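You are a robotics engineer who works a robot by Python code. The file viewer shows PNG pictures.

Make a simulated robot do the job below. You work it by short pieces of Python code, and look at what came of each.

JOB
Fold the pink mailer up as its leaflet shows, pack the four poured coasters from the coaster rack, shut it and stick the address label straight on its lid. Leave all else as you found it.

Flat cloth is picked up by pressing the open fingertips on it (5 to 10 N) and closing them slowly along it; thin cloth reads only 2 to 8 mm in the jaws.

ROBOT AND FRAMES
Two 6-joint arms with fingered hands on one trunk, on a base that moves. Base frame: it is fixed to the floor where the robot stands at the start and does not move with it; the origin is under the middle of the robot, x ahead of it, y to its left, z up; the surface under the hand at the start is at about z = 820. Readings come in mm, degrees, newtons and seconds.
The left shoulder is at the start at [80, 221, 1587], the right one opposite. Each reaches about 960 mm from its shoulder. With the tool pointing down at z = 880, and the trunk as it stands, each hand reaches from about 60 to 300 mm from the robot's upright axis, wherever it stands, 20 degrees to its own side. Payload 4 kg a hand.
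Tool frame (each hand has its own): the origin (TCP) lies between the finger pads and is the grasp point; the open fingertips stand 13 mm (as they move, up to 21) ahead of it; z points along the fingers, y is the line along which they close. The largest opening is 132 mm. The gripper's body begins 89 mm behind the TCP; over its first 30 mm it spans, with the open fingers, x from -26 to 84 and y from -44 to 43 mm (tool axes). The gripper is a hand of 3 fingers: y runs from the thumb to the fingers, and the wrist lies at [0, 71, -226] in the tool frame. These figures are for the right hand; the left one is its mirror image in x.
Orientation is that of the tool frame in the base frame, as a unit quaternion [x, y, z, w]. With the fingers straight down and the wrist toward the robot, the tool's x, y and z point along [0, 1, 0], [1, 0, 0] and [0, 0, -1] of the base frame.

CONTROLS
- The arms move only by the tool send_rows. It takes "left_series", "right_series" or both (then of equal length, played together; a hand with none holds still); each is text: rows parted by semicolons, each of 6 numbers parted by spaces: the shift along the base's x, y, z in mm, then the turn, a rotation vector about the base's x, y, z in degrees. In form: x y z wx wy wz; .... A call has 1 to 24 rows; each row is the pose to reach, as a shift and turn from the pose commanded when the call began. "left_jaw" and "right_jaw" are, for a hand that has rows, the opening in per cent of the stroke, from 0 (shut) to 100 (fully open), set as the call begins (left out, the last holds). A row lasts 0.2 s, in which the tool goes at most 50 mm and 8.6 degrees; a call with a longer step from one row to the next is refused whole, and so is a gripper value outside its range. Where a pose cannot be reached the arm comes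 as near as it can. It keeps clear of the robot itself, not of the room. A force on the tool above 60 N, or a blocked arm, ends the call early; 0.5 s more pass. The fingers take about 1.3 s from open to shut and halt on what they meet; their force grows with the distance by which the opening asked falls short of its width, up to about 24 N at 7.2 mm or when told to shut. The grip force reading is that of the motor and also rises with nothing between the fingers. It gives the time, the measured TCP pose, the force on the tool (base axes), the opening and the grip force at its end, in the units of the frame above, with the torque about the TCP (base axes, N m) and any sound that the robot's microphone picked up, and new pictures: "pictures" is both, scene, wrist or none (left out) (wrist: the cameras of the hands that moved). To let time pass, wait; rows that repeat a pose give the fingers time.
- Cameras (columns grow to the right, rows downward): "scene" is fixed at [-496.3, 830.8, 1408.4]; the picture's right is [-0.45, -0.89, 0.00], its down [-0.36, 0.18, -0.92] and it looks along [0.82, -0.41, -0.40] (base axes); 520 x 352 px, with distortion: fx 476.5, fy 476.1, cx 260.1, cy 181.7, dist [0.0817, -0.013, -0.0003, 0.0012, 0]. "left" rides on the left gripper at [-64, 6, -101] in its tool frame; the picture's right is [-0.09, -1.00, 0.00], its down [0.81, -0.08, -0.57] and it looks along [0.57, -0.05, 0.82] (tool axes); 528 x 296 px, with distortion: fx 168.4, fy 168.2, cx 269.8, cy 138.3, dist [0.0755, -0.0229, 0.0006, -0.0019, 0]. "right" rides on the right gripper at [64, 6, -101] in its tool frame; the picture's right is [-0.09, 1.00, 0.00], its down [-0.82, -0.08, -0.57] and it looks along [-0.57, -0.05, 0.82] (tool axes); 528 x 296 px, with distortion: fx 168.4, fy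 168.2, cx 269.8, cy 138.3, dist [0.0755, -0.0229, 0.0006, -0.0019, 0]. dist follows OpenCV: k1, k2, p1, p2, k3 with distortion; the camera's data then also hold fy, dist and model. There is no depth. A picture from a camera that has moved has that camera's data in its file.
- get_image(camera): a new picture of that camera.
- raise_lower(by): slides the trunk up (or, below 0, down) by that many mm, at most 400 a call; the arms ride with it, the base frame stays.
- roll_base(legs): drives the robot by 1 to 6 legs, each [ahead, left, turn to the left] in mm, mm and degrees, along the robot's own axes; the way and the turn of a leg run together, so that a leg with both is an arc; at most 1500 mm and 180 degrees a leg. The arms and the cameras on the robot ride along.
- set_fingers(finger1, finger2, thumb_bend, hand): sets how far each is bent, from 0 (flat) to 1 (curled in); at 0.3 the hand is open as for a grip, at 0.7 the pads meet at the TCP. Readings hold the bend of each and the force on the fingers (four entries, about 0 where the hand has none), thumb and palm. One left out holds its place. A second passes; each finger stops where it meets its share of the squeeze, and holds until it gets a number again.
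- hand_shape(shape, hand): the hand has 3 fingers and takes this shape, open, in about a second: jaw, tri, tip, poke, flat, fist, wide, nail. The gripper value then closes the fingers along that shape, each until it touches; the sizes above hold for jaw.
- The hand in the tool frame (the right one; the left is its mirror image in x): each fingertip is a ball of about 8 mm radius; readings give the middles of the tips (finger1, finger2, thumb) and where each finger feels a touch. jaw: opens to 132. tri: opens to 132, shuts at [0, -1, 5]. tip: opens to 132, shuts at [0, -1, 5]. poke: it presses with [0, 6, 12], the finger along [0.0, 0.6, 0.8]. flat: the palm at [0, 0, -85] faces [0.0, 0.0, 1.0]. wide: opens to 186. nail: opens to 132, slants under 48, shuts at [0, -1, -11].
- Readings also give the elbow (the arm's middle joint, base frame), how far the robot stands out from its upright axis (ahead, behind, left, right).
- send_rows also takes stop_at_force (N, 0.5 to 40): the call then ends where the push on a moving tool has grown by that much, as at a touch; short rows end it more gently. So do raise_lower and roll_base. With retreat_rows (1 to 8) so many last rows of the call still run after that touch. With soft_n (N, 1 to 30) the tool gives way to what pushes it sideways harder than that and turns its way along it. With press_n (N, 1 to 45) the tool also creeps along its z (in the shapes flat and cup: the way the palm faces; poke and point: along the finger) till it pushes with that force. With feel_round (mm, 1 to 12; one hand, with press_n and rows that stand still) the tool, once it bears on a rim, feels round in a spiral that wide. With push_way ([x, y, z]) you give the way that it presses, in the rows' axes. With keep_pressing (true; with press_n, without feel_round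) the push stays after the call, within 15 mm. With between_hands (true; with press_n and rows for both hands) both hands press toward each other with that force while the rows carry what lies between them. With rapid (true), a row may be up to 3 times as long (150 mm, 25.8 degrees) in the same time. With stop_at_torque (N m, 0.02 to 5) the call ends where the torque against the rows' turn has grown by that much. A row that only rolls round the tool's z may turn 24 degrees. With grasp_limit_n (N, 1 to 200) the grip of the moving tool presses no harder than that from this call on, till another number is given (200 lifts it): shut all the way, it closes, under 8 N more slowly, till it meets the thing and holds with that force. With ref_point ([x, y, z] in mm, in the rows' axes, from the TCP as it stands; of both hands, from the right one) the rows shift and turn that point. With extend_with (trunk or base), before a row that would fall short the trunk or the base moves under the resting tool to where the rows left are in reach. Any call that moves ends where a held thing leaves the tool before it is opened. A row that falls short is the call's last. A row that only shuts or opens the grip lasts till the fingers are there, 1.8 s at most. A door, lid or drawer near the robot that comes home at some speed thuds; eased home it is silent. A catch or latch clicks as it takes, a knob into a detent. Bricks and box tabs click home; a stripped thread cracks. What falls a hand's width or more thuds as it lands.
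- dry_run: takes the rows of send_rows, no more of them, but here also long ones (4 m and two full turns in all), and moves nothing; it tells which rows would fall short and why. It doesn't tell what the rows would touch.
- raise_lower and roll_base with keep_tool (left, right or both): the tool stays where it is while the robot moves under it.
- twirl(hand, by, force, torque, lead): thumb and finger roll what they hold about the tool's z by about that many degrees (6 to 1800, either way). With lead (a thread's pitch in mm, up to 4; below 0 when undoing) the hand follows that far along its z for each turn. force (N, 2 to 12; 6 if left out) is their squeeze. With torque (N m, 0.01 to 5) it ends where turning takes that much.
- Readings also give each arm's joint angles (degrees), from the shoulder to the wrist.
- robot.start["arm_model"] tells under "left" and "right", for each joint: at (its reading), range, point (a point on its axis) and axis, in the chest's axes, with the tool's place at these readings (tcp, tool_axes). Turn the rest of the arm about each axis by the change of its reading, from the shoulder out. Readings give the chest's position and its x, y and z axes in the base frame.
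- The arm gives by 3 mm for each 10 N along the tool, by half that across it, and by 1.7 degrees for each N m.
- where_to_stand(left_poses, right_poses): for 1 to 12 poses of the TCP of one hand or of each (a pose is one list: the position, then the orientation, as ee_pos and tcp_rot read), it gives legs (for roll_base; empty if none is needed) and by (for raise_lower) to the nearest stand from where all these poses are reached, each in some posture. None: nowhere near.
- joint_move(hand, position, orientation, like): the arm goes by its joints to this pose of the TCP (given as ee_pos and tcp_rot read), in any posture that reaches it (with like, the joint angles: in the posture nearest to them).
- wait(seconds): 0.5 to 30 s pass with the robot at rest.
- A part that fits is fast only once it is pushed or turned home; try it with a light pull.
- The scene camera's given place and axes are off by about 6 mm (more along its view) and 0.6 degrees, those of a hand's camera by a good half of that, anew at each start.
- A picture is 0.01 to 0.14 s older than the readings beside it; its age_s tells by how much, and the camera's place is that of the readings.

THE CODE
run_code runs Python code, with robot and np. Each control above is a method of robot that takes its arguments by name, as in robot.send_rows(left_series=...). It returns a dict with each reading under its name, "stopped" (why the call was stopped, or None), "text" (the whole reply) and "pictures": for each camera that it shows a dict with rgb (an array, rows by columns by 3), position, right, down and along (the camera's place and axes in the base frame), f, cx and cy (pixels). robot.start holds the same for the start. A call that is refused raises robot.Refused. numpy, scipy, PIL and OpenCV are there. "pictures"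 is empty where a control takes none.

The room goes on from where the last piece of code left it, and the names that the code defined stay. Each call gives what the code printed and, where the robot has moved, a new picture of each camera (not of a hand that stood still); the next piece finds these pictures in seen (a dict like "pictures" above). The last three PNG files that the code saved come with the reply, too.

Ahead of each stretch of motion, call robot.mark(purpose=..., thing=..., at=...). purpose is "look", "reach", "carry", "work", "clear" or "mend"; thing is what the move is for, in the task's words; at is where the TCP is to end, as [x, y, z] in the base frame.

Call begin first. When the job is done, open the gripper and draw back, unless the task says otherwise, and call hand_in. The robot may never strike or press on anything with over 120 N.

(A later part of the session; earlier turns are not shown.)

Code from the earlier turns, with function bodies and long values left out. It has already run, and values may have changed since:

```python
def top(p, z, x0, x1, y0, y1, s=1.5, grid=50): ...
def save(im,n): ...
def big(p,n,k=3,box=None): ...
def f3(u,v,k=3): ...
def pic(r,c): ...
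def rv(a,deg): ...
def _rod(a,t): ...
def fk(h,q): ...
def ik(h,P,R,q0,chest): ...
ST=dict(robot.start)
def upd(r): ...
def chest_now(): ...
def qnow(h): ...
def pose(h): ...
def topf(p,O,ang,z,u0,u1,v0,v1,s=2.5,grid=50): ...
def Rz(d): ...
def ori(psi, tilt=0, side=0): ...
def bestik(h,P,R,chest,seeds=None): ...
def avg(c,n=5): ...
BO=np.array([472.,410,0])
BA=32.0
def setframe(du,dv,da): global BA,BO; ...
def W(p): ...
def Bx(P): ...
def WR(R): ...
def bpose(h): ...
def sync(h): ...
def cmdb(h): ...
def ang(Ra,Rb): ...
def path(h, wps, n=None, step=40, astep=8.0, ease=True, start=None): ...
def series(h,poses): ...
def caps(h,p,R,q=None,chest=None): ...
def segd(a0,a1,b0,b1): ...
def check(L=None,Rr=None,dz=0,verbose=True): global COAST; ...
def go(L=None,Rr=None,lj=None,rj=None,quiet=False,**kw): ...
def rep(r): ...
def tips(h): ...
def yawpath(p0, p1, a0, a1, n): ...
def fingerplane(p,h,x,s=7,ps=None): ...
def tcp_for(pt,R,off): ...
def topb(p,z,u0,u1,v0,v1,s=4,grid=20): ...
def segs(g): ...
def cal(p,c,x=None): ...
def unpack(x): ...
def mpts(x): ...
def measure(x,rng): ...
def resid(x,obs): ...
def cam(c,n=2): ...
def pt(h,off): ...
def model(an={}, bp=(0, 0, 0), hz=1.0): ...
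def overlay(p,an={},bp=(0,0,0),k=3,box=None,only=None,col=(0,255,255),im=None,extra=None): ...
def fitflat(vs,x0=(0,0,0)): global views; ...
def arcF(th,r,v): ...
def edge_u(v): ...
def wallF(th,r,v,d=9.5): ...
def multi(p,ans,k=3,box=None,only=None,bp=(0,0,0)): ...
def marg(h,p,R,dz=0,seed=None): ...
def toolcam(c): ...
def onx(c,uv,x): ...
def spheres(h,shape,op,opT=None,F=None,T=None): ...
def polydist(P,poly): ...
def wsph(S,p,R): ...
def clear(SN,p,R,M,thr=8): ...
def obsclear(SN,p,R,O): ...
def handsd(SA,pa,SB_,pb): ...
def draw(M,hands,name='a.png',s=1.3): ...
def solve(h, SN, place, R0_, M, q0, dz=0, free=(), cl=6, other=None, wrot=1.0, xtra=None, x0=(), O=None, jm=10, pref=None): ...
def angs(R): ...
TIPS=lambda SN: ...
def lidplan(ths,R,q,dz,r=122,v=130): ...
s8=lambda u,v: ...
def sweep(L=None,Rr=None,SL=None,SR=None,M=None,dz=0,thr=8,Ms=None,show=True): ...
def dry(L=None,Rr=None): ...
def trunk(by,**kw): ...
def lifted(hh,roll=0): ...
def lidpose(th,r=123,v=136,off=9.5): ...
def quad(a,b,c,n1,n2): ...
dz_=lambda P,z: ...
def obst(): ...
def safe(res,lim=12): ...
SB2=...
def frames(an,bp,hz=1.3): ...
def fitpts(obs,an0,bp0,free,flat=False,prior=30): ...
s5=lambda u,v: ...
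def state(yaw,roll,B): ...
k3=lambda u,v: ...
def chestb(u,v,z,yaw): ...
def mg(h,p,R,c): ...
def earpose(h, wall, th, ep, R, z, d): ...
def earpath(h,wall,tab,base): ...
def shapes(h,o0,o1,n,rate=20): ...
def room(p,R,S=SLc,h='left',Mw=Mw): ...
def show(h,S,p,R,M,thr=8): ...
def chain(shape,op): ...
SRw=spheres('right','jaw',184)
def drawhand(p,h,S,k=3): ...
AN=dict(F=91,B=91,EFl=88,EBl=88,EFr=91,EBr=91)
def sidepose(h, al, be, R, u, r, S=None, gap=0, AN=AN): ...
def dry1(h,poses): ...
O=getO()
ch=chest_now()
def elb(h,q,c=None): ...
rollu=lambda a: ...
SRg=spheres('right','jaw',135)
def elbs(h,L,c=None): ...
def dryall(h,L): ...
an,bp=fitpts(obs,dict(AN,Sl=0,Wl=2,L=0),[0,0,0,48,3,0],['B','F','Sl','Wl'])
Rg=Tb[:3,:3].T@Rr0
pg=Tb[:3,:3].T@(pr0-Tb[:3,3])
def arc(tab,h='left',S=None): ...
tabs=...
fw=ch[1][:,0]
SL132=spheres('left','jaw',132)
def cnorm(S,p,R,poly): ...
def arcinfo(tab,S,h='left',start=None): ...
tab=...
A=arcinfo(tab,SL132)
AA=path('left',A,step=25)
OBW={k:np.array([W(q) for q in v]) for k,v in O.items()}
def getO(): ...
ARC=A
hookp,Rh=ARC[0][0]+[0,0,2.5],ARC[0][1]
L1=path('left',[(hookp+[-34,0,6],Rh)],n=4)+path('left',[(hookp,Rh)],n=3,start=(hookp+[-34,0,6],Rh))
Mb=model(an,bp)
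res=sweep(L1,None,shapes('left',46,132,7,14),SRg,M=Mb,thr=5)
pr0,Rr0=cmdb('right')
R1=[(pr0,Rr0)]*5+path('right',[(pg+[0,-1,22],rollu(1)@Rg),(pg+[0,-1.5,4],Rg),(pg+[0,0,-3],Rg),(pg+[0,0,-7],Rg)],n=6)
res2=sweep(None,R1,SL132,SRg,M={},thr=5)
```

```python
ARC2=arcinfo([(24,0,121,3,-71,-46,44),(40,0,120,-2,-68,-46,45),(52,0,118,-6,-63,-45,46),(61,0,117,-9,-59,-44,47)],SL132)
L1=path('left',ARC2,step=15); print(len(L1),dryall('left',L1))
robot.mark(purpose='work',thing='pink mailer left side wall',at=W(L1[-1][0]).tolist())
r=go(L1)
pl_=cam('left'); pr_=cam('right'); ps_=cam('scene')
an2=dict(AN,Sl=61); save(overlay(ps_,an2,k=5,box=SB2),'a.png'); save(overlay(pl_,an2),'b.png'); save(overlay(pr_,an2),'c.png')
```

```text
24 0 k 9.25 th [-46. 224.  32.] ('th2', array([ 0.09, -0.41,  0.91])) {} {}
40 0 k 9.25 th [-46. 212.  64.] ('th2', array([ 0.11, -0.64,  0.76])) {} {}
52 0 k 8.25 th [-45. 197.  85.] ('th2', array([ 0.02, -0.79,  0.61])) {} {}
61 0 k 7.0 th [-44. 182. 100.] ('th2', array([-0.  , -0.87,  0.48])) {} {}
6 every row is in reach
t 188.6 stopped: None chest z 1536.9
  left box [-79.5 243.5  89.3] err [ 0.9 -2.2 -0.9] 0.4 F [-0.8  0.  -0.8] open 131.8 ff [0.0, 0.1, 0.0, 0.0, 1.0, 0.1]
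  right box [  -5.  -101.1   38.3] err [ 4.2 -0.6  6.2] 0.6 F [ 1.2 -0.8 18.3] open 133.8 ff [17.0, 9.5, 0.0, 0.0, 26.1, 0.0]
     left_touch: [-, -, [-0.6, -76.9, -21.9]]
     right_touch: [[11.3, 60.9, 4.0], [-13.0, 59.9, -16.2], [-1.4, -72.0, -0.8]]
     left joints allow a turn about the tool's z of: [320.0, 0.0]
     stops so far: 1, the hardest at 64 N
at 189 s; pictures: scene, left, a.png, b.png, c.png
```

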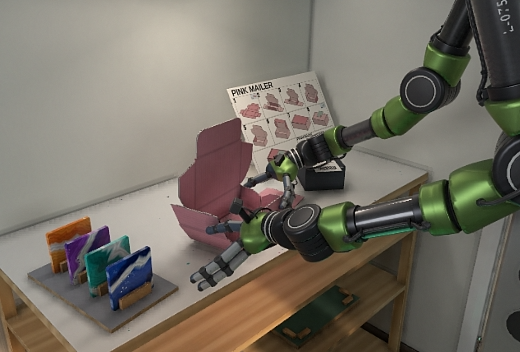

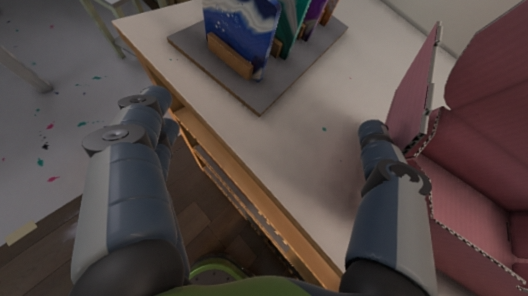

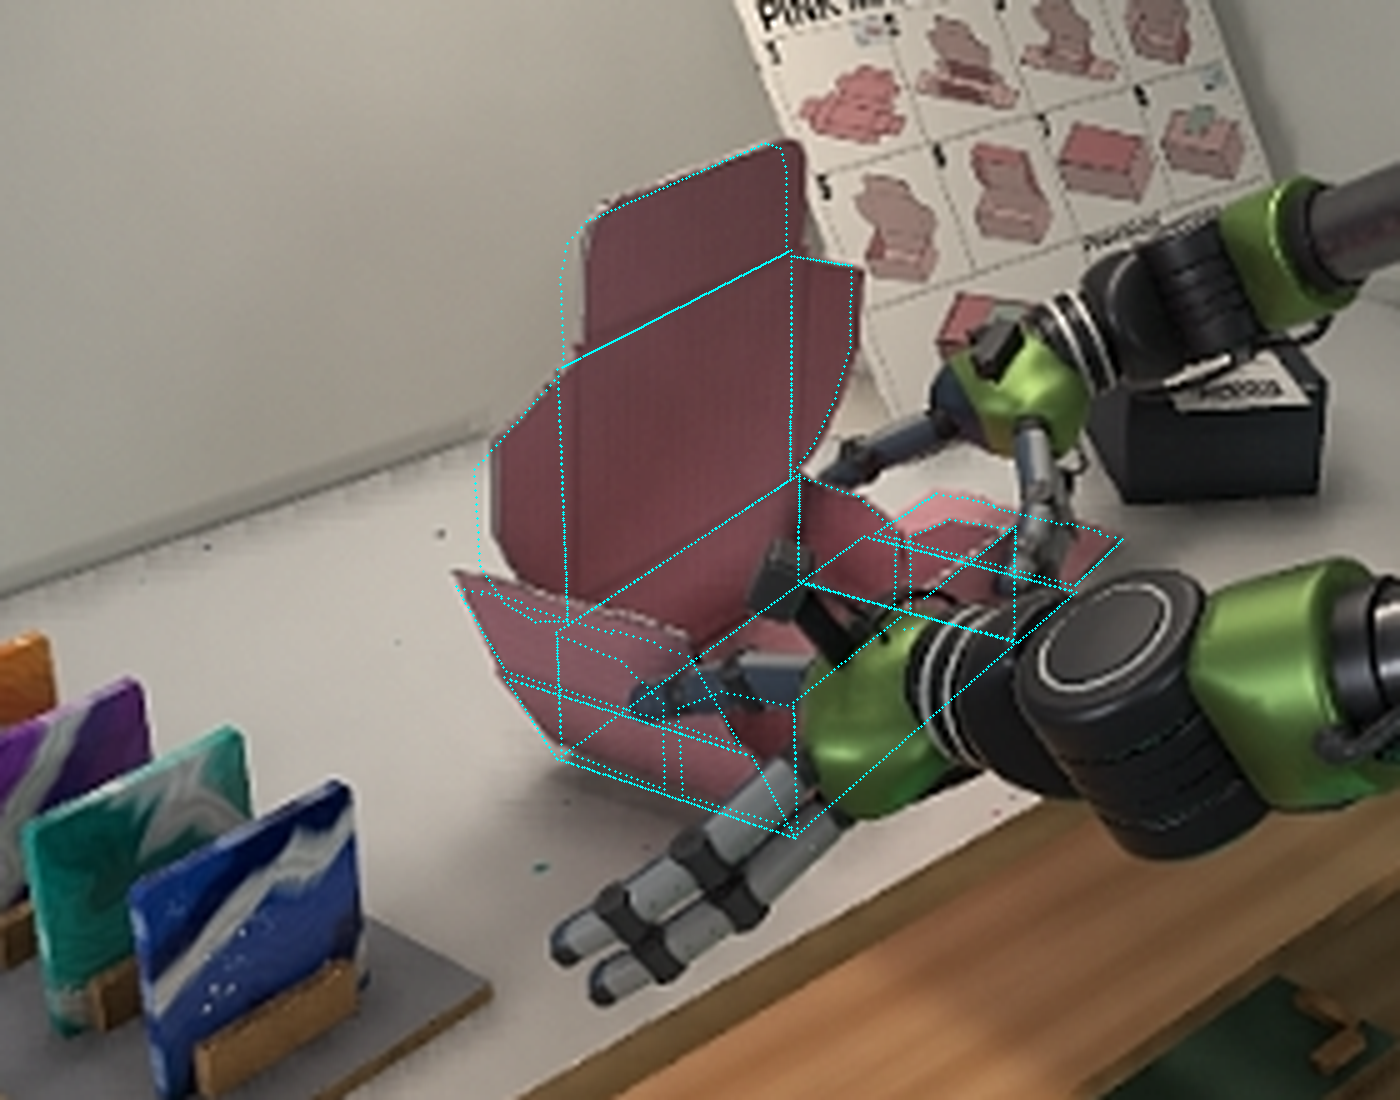

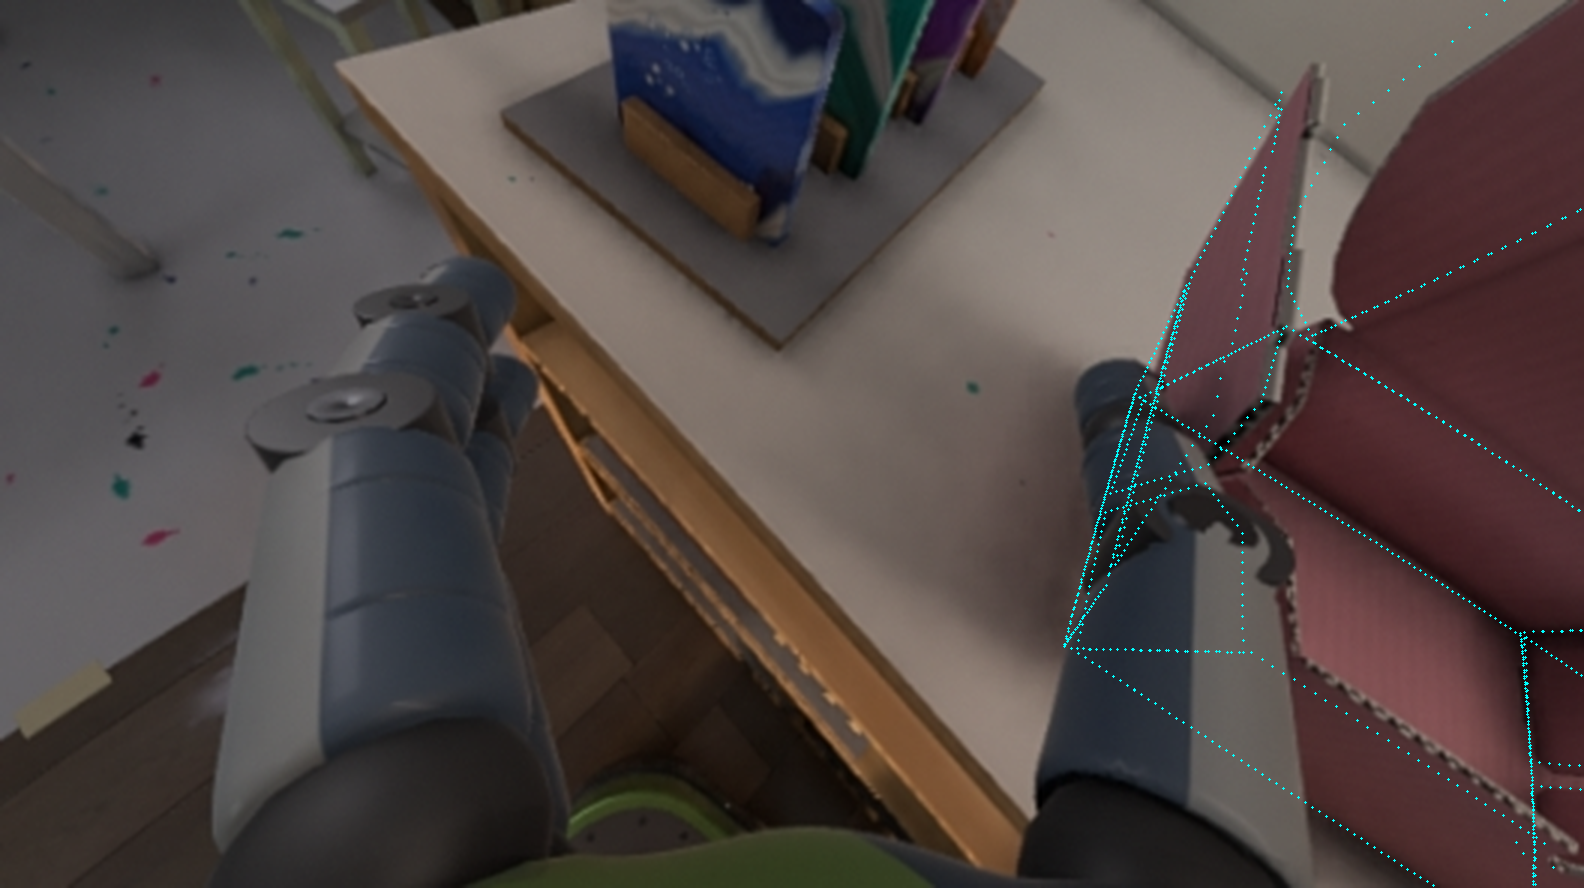

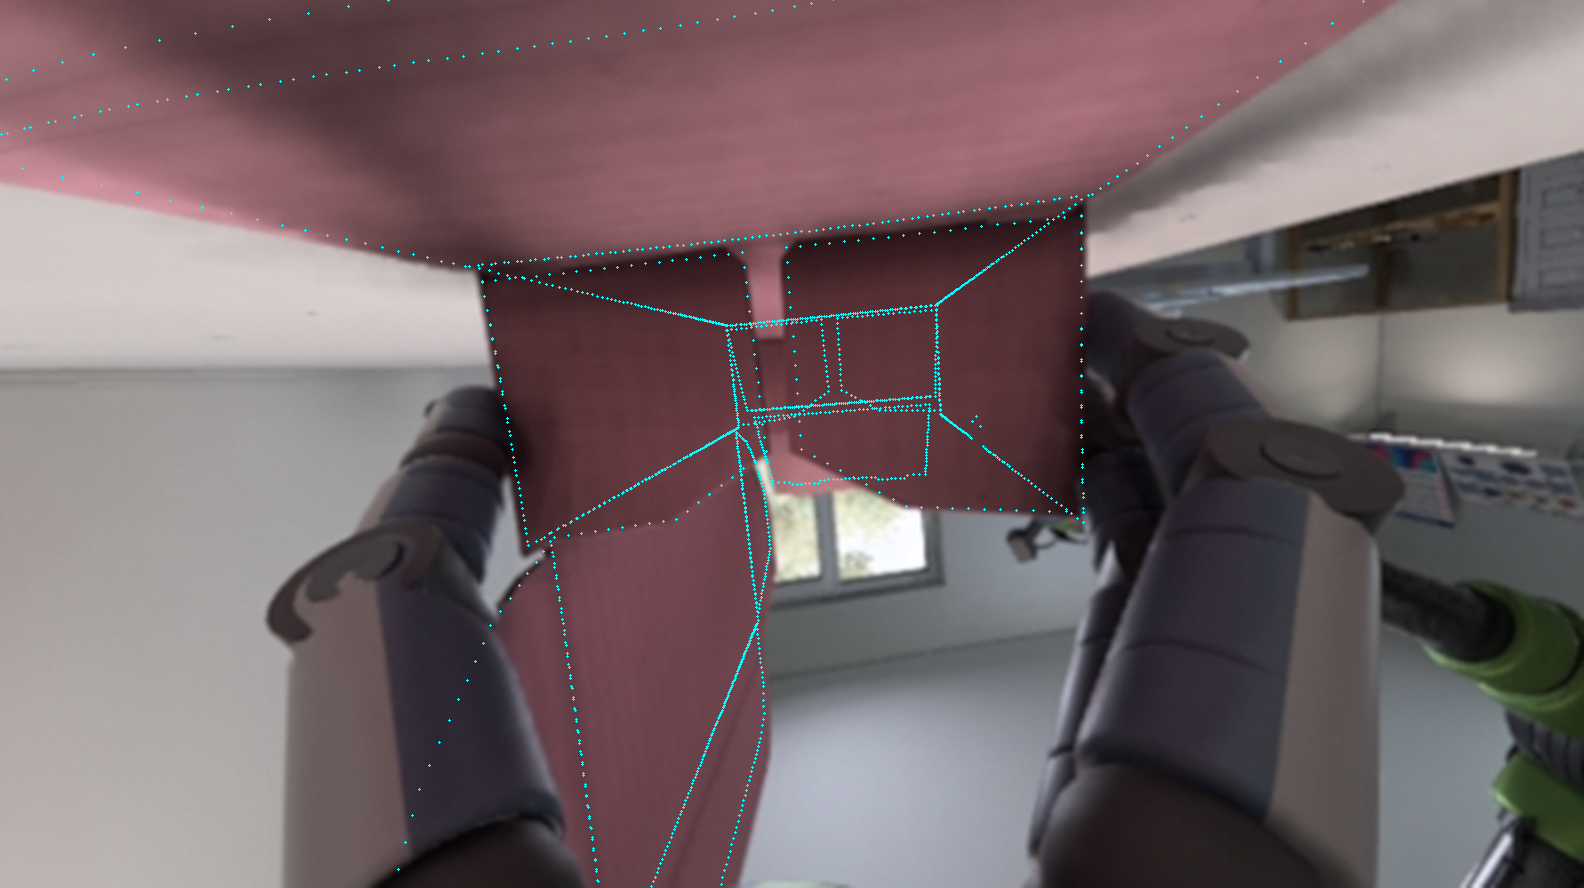

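```python
Rg2=ori(-182,1,-58); pg2=np.array([-4,-98.5,39.])
robot.mark(purpose='work',thing='pink mailer left side wall',at=W(pg2).tolist())
r=go(None,path('right',[(pg2,Rg2)],n=2)+[(pg2,Rg2)]*2,rj=85)
print(np.round(tips('right'),1),r['right_bend'])
pl_=cam('left'); pr_=cam('right'); ps_=cam('scene')
an2=dict(AN,Sl=58,B=87,F=89); save(overlay(ps_,an2,k=5,box=SB2),'a.png'); save(overlay(pl_,an2),'b.png'); save(overlay(pr_,an2),'c.png')
```

```text
t 190.1 stopped: None chest z 1536.8
  left box [-77.5 242.5  89. ] err [ 2.9 -3.2 -1.2] 0.3 F [-0.9  1.  -1. ] open 131.8 ff [0.1, 0.1, 0.0, 0.1, 0.8, 0.0]
  right box [ -1.1 -98.6  38.1] err [ 2.9 -0.1 -0.9] 0.3 F [-0.5 -1.8  2.4] open 144.0 ff [1.9, 1.1, 0.1, 0.1, 3.1, 0.1]
     left_mean force: [-0.55, 0.75, 0.2]
     left_touch: [-, -, [-2.3, -73.3, -30.2]]
     right_mean force: [0.64, -0.48, 0.32]
     right_touch: [[11.8, 67.9, 3.1], [-11.8, 63.0, -30.7], [-3.9, -74.0, -7.3]]
     right joints allow a turn about the tool's z of: [10.0, -40.0]
     stops so far: 1, the hardest at 64 N
[[ -76.4  -99.6   28.1]
 [ -76.3  -87.2   48.5]
 [  81.6 -102.9   38.8]] [0.3, 0.29, 0.33]
at 190 s; pictures: scene, right, a.png, b.png, c.png
```

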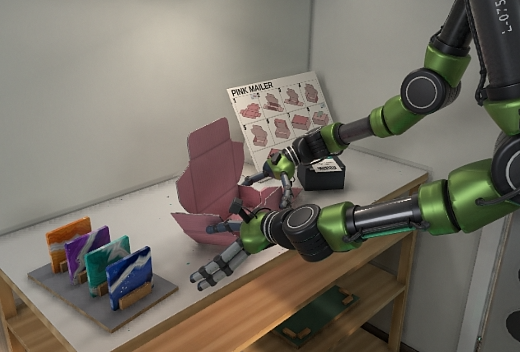

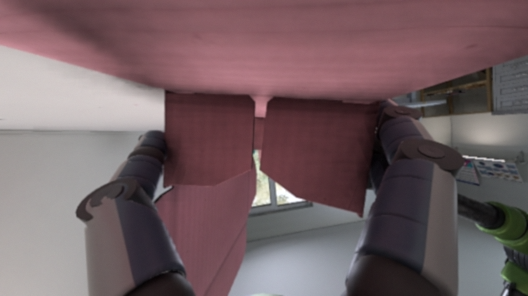

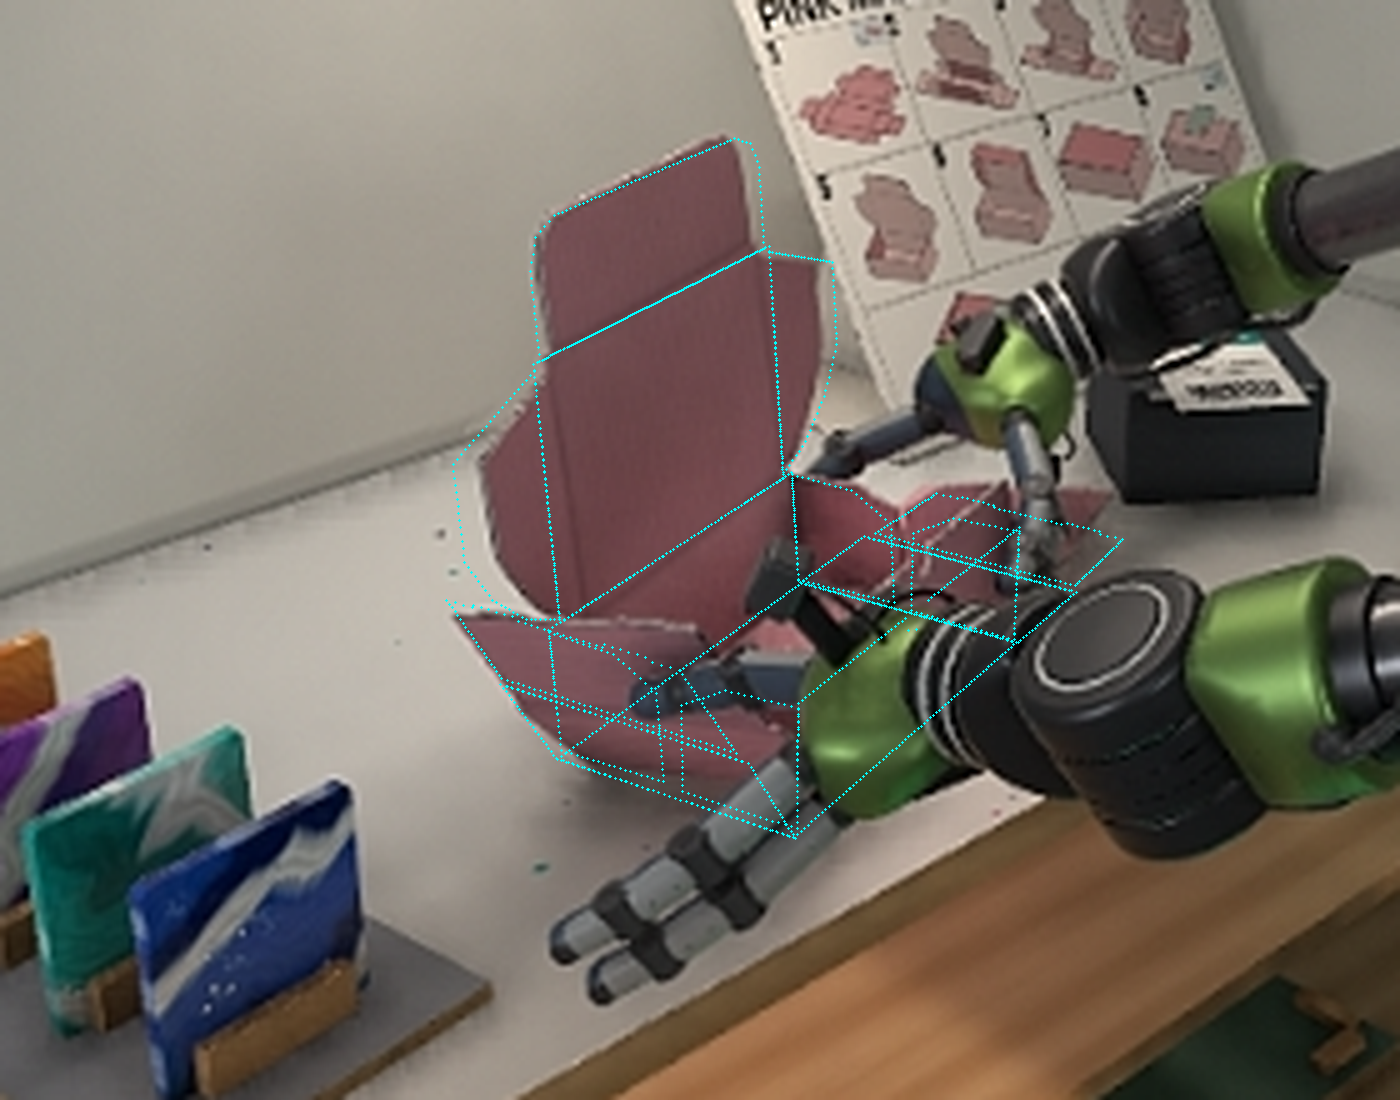

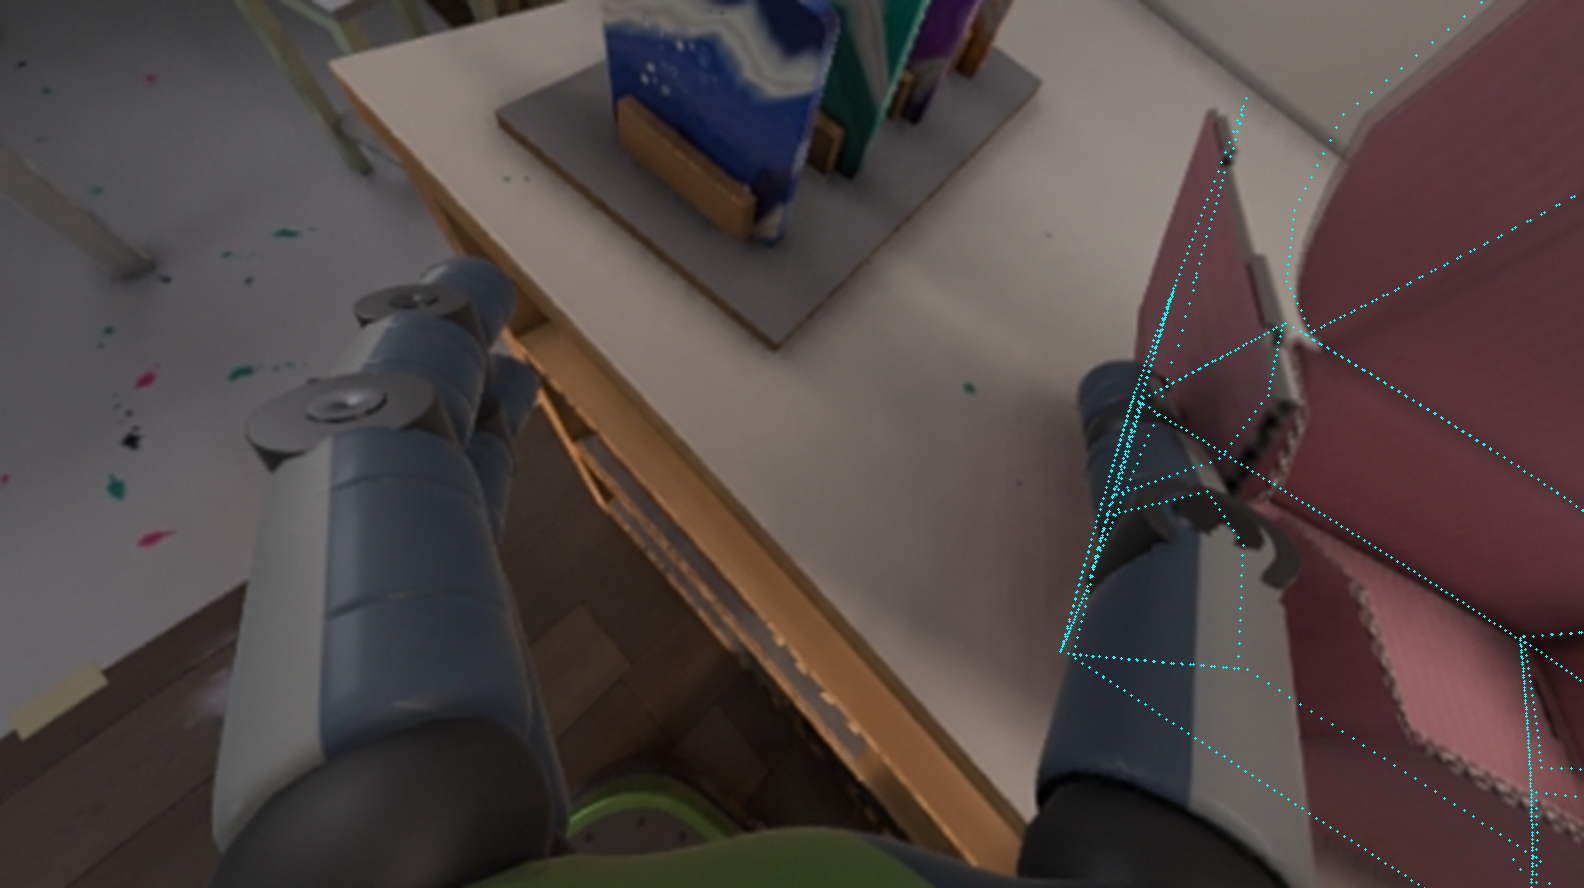

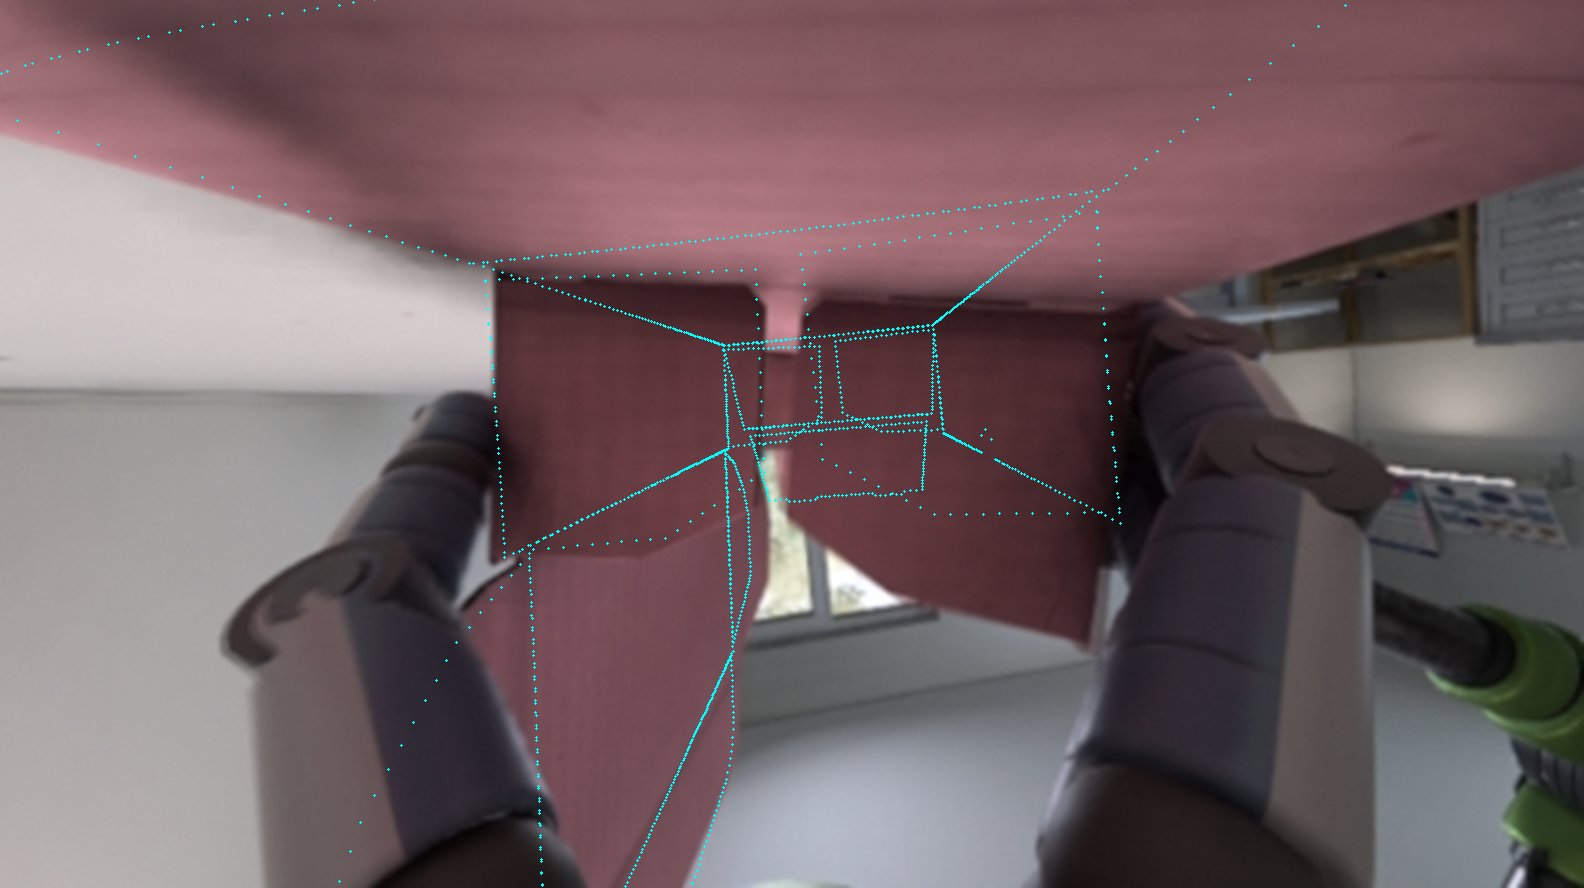

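```python
obs=[(pl_,k3(1212,112),'Il',61,249.2),(pl_,k3(1297,405),'Il',-61,249.2),(pl_,k3(1300,342),'B',133.7,105),(pl_,k3(1365,120),'Wl',190,156.3),(pl_,k3(1522,637),'base',66.6,-105),
(pr_,k3(497,272),'Sr',67.5,-108.2),(pr_,k3(495,560),'B',133.7,-105),(pr_,k3(1090,650),'F',-134.8,-105),(pr_,k3(890,298),'base',-22,-102),(pr_,k3(1028,304),'base',-47,-102),
(ps_,s5(697,628),'Il',-61,249.2),(ps_,s5(455,616),'Il',61,249.2),(ps_,s5(818,262),'Wr',237,-156.3),(ps_,s5(478,458),'Wl',237,156.3),(ps_,s5(1008,482),'F',-134.8,-105),(ps_,s5(785,473),'B',133.7,-105),(ps_,s5(1115,493),'Ir',-61,-249.2)]
an,bp=fitpts(obs,dict(AN,Sl=55,Wl=3,L=0,Il=3,Sr=2),[0,0,0,12,1,9],['B','F','Sl','Wl','Sr'])
save(overlay(ps_,an,bp,k=5,box=SB2),'a.png'); save(overlay(pl_,an,bp),'b.png'); save(overlay(pr_,an,bp),'c.png')
M=model(an,bp); print(np.round(M['base'],1)); Tb=frames(an,bp)['base']
for h in('left','right'): print(h,np.round((tips(h)-Tb[:3,3])@Tb[:3,:3],1))
```

```text
bp [-12.4  -4.7   4.9  14.7   1.2   9.8] {'F': 91.3, 'B': 91.0, 'EFl': 88, 'EBl': 88, 'EFr': 91, 'EBr': 91, 'Sl': 52.1, 'Wl': 0.0, 'L': 0, 'Il': 3, 'Sr': 1.2} err [5.4 1.3 1.1 0.8 2.7 1.5 1.2 2.1 2.3 1.8 0.5 1.1 2.7 1.6 1.5 0.6 0.2]
[[ -68.4 -118.2   24.7]
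 [  62.4 -106.6    2.1]
 [  44.1  108.9    6.7]
 [ -86.7   97.3   29.3]]
left [[-71.8 326.3  51.2]
 [-78.7 317.3  30.4]
 [-25.7 185.3  77. ]]
right [[ -73.4  -88.8    2.9]
 [ -75.7  -76.1   22.9]
 [  79.6 -105.3   40.4]]
at 190 s; pictures: a.png, b.png, c.png
```

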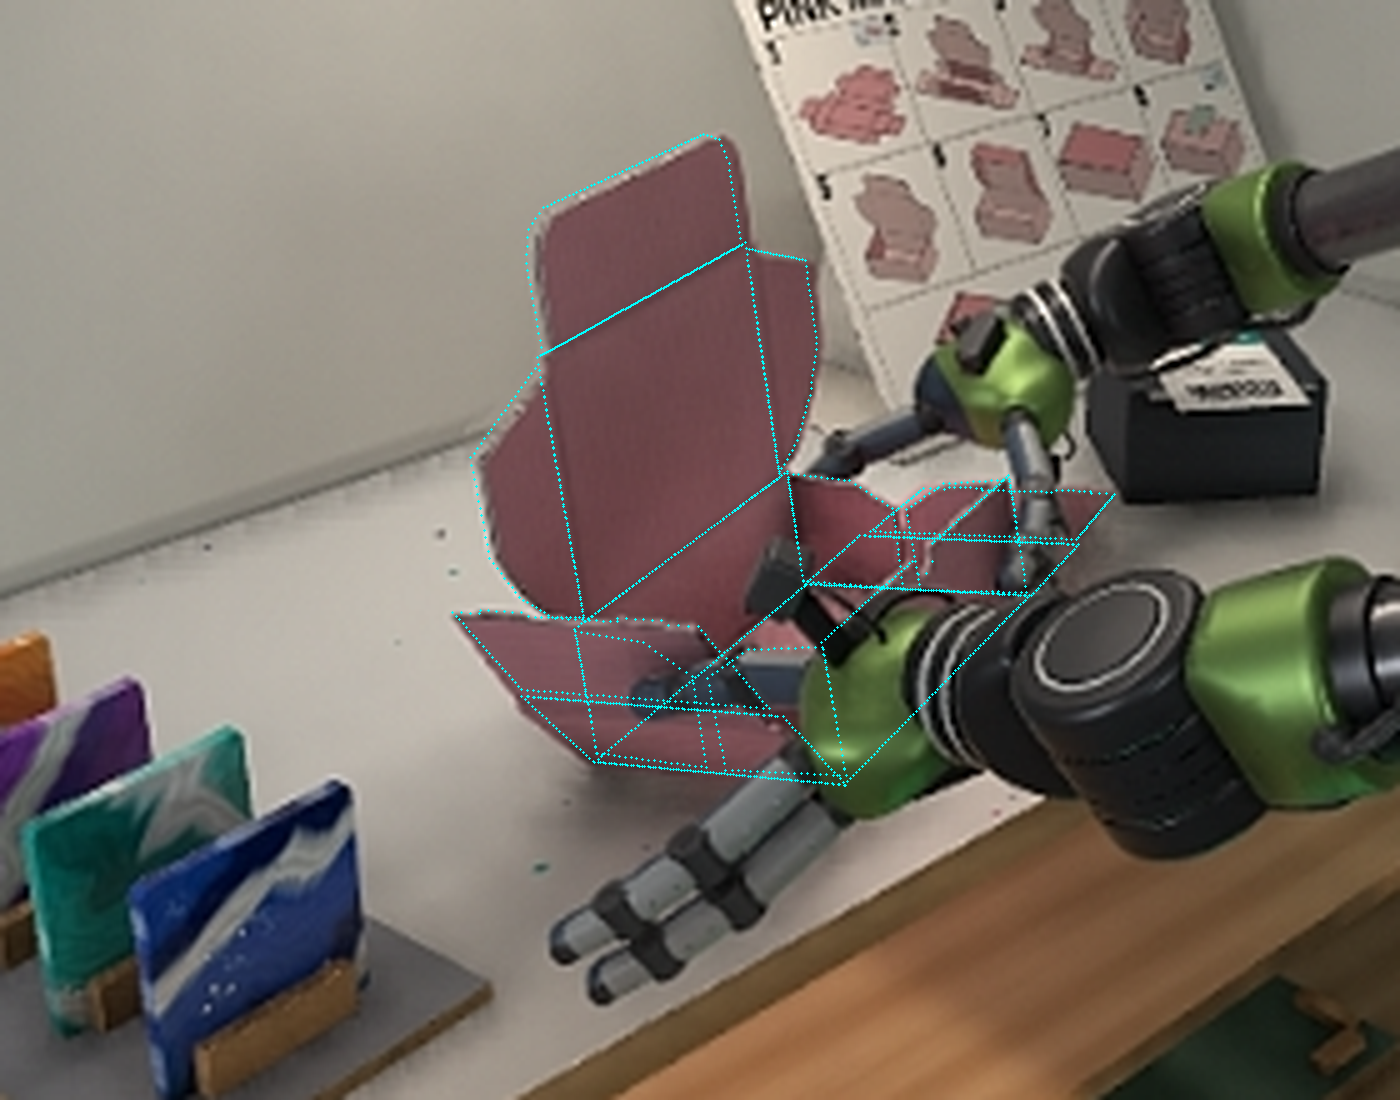

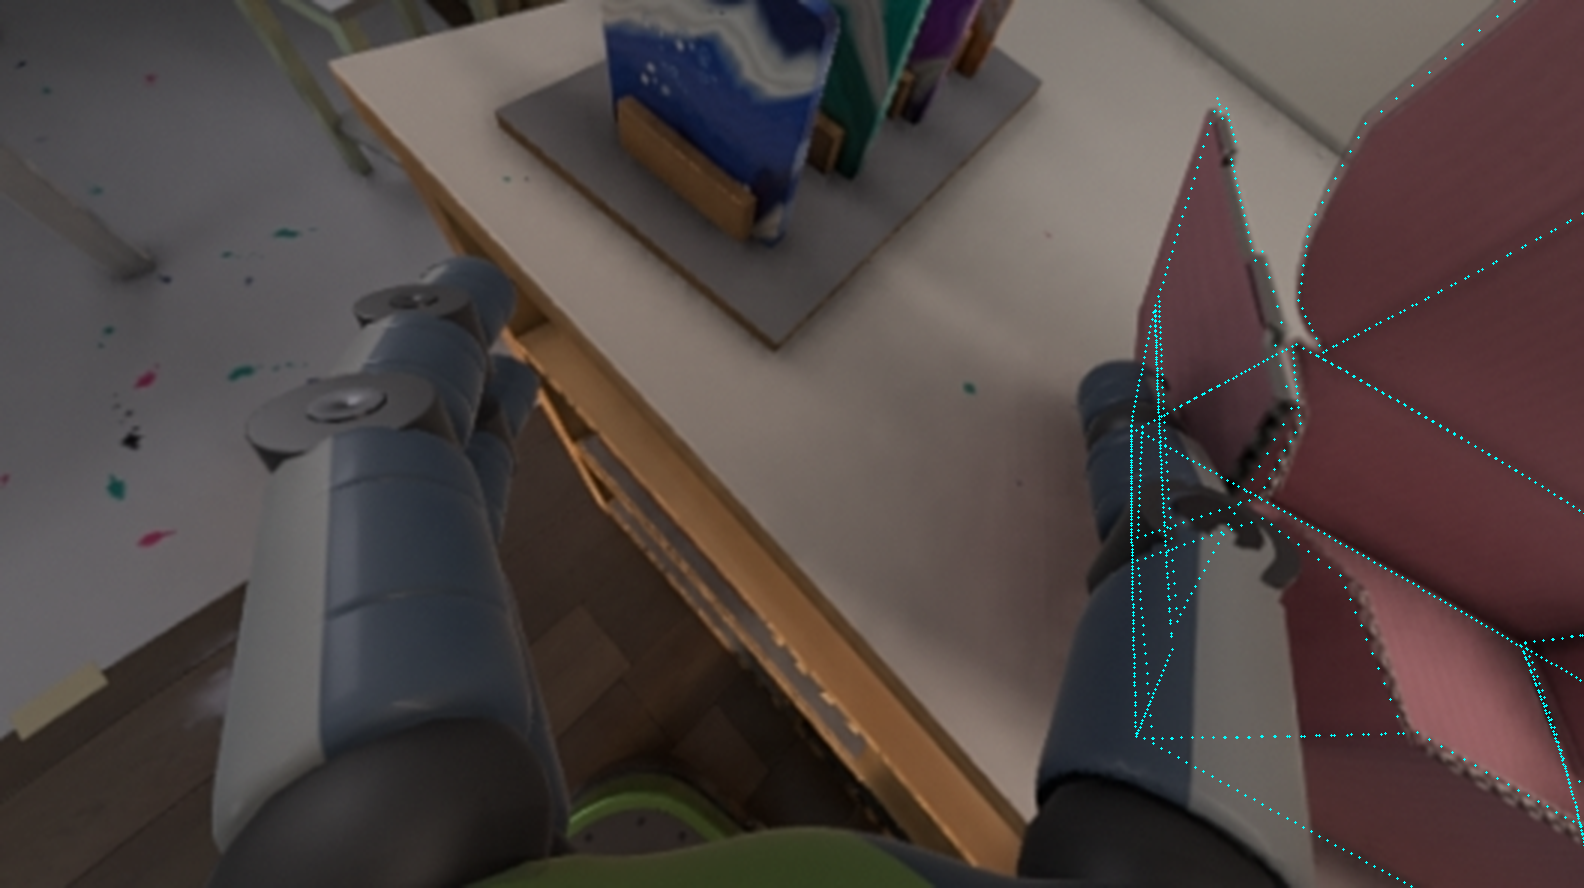

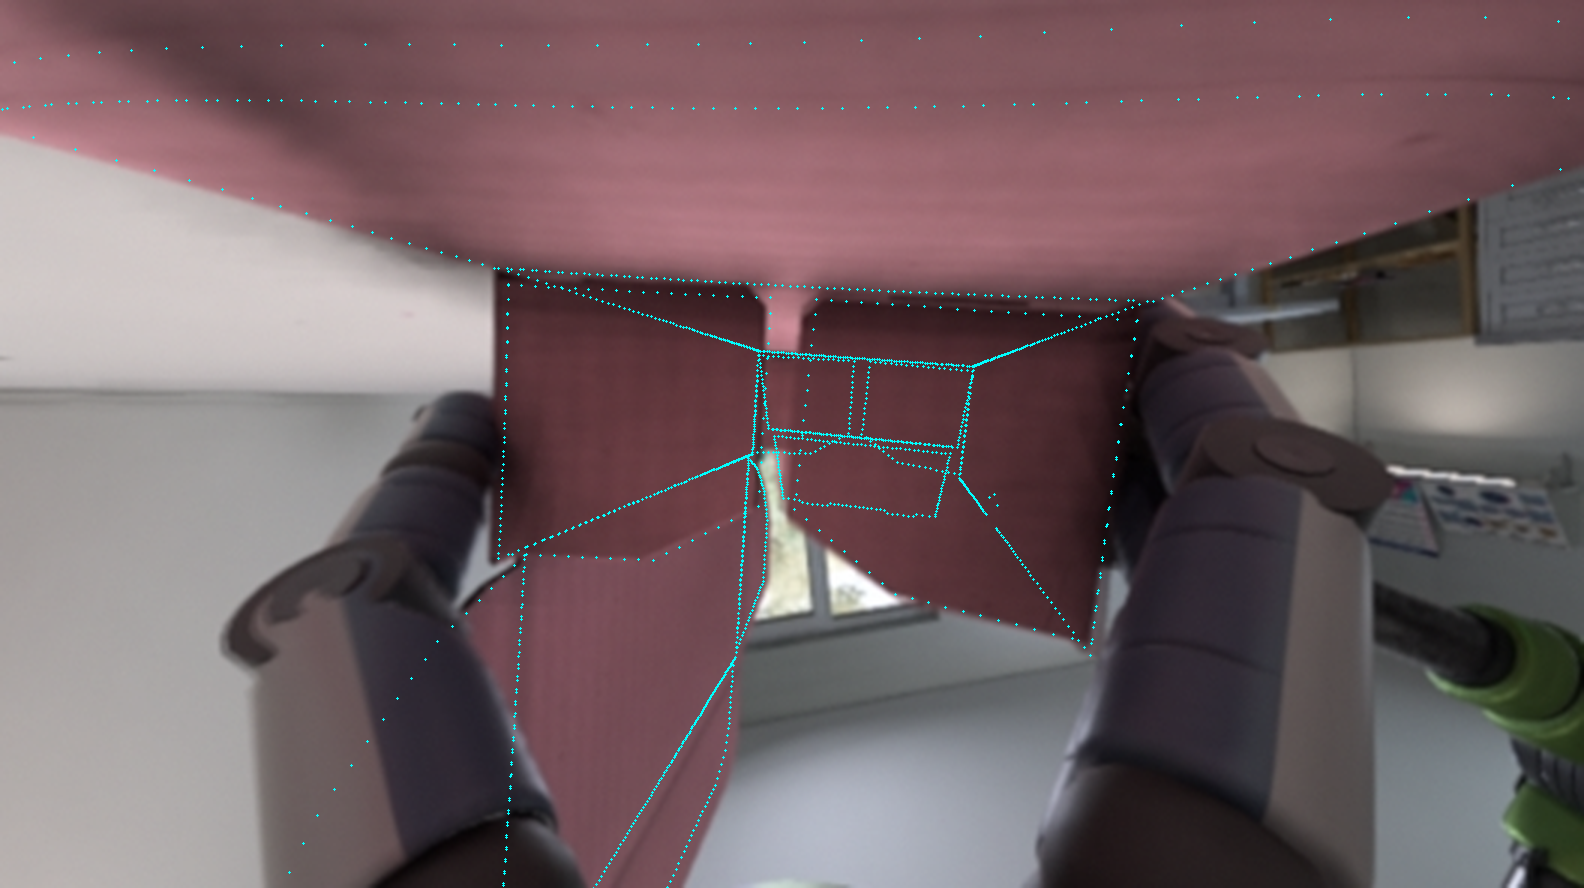

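```python
r=robot.get_image(camera='right'); print(r['text'][:1800])
print({k:ST[k] for k in ST if k.startswith('right')})
```

```text
taken
{'right_ee_pos': [499.3, 321.6, 858.5], 'right_tcp_rot': [0.758, -0.438, -0.423, -0.234], 'right_force': [0.5, -1.8, 2.4], 'right_moment': [0.03, -0.08, -0.15], 'right_opening': 144.0, 'right_grip_force': 16.7, 'right_shape': 'wide', 'right_bend': [0.3, 0.29, 0.33], 'right_finger forces': [1.9, 1.1, 0.1, 0.1, 3.1, 0.1], 'right_fingertips': [[11.5, 75.1, 2.7], [-12.3, 75.8, 2.3], [-1.0, -82.8, -2.1]], 'right_joint angles': [6.4, 9.0, 0.0, 53.4, 80.4, -48.4, 142.8], 'right_elbow': [272.5, 12.9, 1174.7], "right joints allow a turn about the tool's z of": [10.0, -40.0], 'right_touch': [[11.8, 67.9, 3.1], [-11.8, 63.0, -30.7], [-3.9, -74.0, -7.3]], 'right_mean force': [0.64, -0.48, 0.32]}
at 190 s; pictures: none, as the robot has not moved
```

```python
sync('left'); sync('right')
setframe(-13.3,-4.7,4.9); O=getO(); ch=chest_now()
print(BO,BA,[round(edge_u(v)) for v in(-250,-100,0,100,250)],np.round(tips('left')),angs(cmdb('left')[1]),np.round(cmdb('right')[0]),angs(cmdb('right')[1]))
AN=dict(F=88,B=86,EFl=88,EBl=88,EFr=91,EBr=91)
tab=[(36,0,112,-12,-40,-8,52),(50,0,110,-14,-37,-6,54),(65,0,106,-16,-33,-4,55),(80,0,100,-17,-30,-4,55),(90,0,97,-17,-28,-5,55)]
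ARC=arcinfo(tab,SL132)
L1=path('left',[ARC[0]],step=15); LL=L1+path('left',ARC[1:],step=20,start=ARC[0]); print(len(L1),elbs('left',LL),dryall('left',LL)); sweep(LL,None,SL132,SRg,M={},thr=3);
```

```text
[438.41850307 394.06428524   0.        ] 37.50970734368393 [-231, -179, -145, -110, -58] [[-61. 325.  84.]
 [-71. 316.  65.]
 [-11. 184.  99.]] [112, -9, -59] [  4. -95.  38.] [173, 1, -58]
36 0 k 18.0 th [ -8. 227.  53.] ('th2', array([-0.  , -0.97,  0.22])) {} {}
50 0 k 8.0 th [ -6. 205.  89.] ('th2', array([-0.  , -0.93,  0.37])) {} {}
65 0 k 1.25 th [ -4. 173. 114.] ('th2', array([-0.  , -0.99,  0.12])) {} {}
80 0 k -0.25 th [ -4. 140. 128.] ('thtip', array([-0.  , -0.98,  0.17])) {} {}
90 0 k -0.5 th [ -5. 117. 131.] ('thtip', array([-0., -1., -0.])) {} {}
5 [(-74, 182), (-63, 170), (-50, 162), (-36, 159), (-21, 159), (-25, 160), (-29, 161), (-28, 166), (-26, 171), (-19, 179), (-11, 186), (-4, 194)] left hand would fall short: row 2, 3, 4, 5, 6, 7, 8, 9, 10, 11, 12 (row 2: the arm would meet the robot's body; short by 14.0 mm and 4.0 degrees; another posture of the arm reaches the last pose; with
12 rows {}
  end q {'left': [18, -19, 104, 62, -68, 66], 'right': [6, 10, 52, 81, -48, 142]}
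at 190 s; pictures: scene
```

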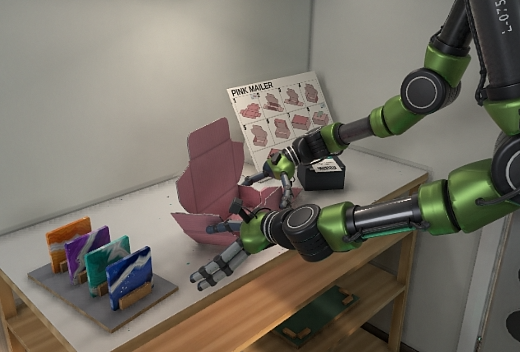

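```python
tab=[(34,0,118,-2,-66,-36,46),(55,0,115,-7,-61,-38,47),(73,0,111,-12,-53,-36,50),(90,0,105,-15,-44,-32,54)]
ARC=arcinfo(tab,SL132)
L1=path('left',[ARC[0]],n=4); LL=L1+path('left',ARC[1:],step=20,start=ARC[0]); ok=dryall('left',LL); print(len(L1),elbs('left',LL),ok)
Rg3=ori(-181,1,-56); pg3=np.array([0,-89,35.])
R1=path('right',[(pg3,Rg3)],n=3); res=sweep(None,R1,SL132,SRw,M={},thr=3); show('right',SRw,pg3,Rg3,model(dict(AN,F=76,B=72)))
if 'every' in ok and safe(res):
    robot.mark(purpose='mend',thing='pink mailer left side wall',at=W(ARC[0][0]).tolist())
    r=go(L1,quiet=True)
    robot.mark(purpose='mend',thing='pink mailer front and back walls',at=W(pg3).tolist())
    r=go(None,R1+[R1[-1]],rj=100); print(r['right_fingertips'],r['right_bend'],r['right_grip_force'])
    pl_=cam('left'); pr_=cam('right'); ps_=cam('scene')
    an2=dict(AN,Sl=36,B=72,F=76); save(overlay(ps_,an2,k=5,box=SB2),'a.png'); save(overlay(pl_,an2),'b.png'); save(overlay(pr_,an2),'c.png')
```

```text
34 0 k 12.75 th [-36. 221.  50.] ('th2', array([-0.  , -0.56,  0.83])) {} {}
55 0 k 9.25 th [-38. 194.  90.] ('th2', array([ 0.14, -0.81,  0.56])) {} {}
73 0 k 3.0 th [-36. 157. 117.] ('th2', array([-0.  , -0.96,  0.29])) {} {}
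90 0 k -0.5 th [-32. 117. 130.] ('thtip', array([-0., -1., -0.])) {} {}
4 [(-84, 201), (-83, 204), (-82, 208), (-79, 212), (-90, 213), (-99, 213), (-104, 213), (-106, 212), (-105, 210), (-99, 207), (-90, 205)] every row is in reach
3 rows {'r wrist-disp': (29.7, 0)}
  end q {'left': [8, -31, 95, 108, -23, 1], 'right': [6, 12, 49, 78, -52, 140]}
[  0. -89.  35.] [179, 1, -56] {'f23-F': -2.2, 'f22-F': -9.7, 'f13-F': 5.6, 'f12-F': 4.3, 'th3-B': 1.1, 'th2-B': -1.3, 'f23-EFr': -0.7, 'f22-EFr': -9.7, 'f13-EFr': 5.6, 'f12-EFr': 4.3, 'th3-EBr': 1.1, 'th2-EBr': -1.3} {'disp:wrist': 32} (31, [6, 12, 49, 78, -52, 140])
t 194.0 stopped: None chest z 1536.7
  left box [-74.3 285.6  50.7] err [-0.3  1.1  1.4] 0.3 F [-0.1 -0.3 -0.2] open 131.7 ff [0.0, 0.1, 0.0, 0.0, 0.2, 0.0]
  right box [ -3.5 -88.8  34.6] err [-3.5  0.2 -0.4] 0.6 F [ 0.1  0.  -0.6] open 186.2 ff [0.1, 0.1, 0.1, 0.1, 0.0, 0.1]
     right joints allow a turn about the tool's z of: [20.0, -30.0]
     stops so far: 1, the hardest at 64 N
[[11.9, 102.0, -13.7], [-12.0, 101.7, -13.2], [-0.2, -104.6, -16.3]] [0.02, 0.02, 0.03] 0.1
at 194 s; pictures: scene, right, left, a.png, b.png, c.png
```

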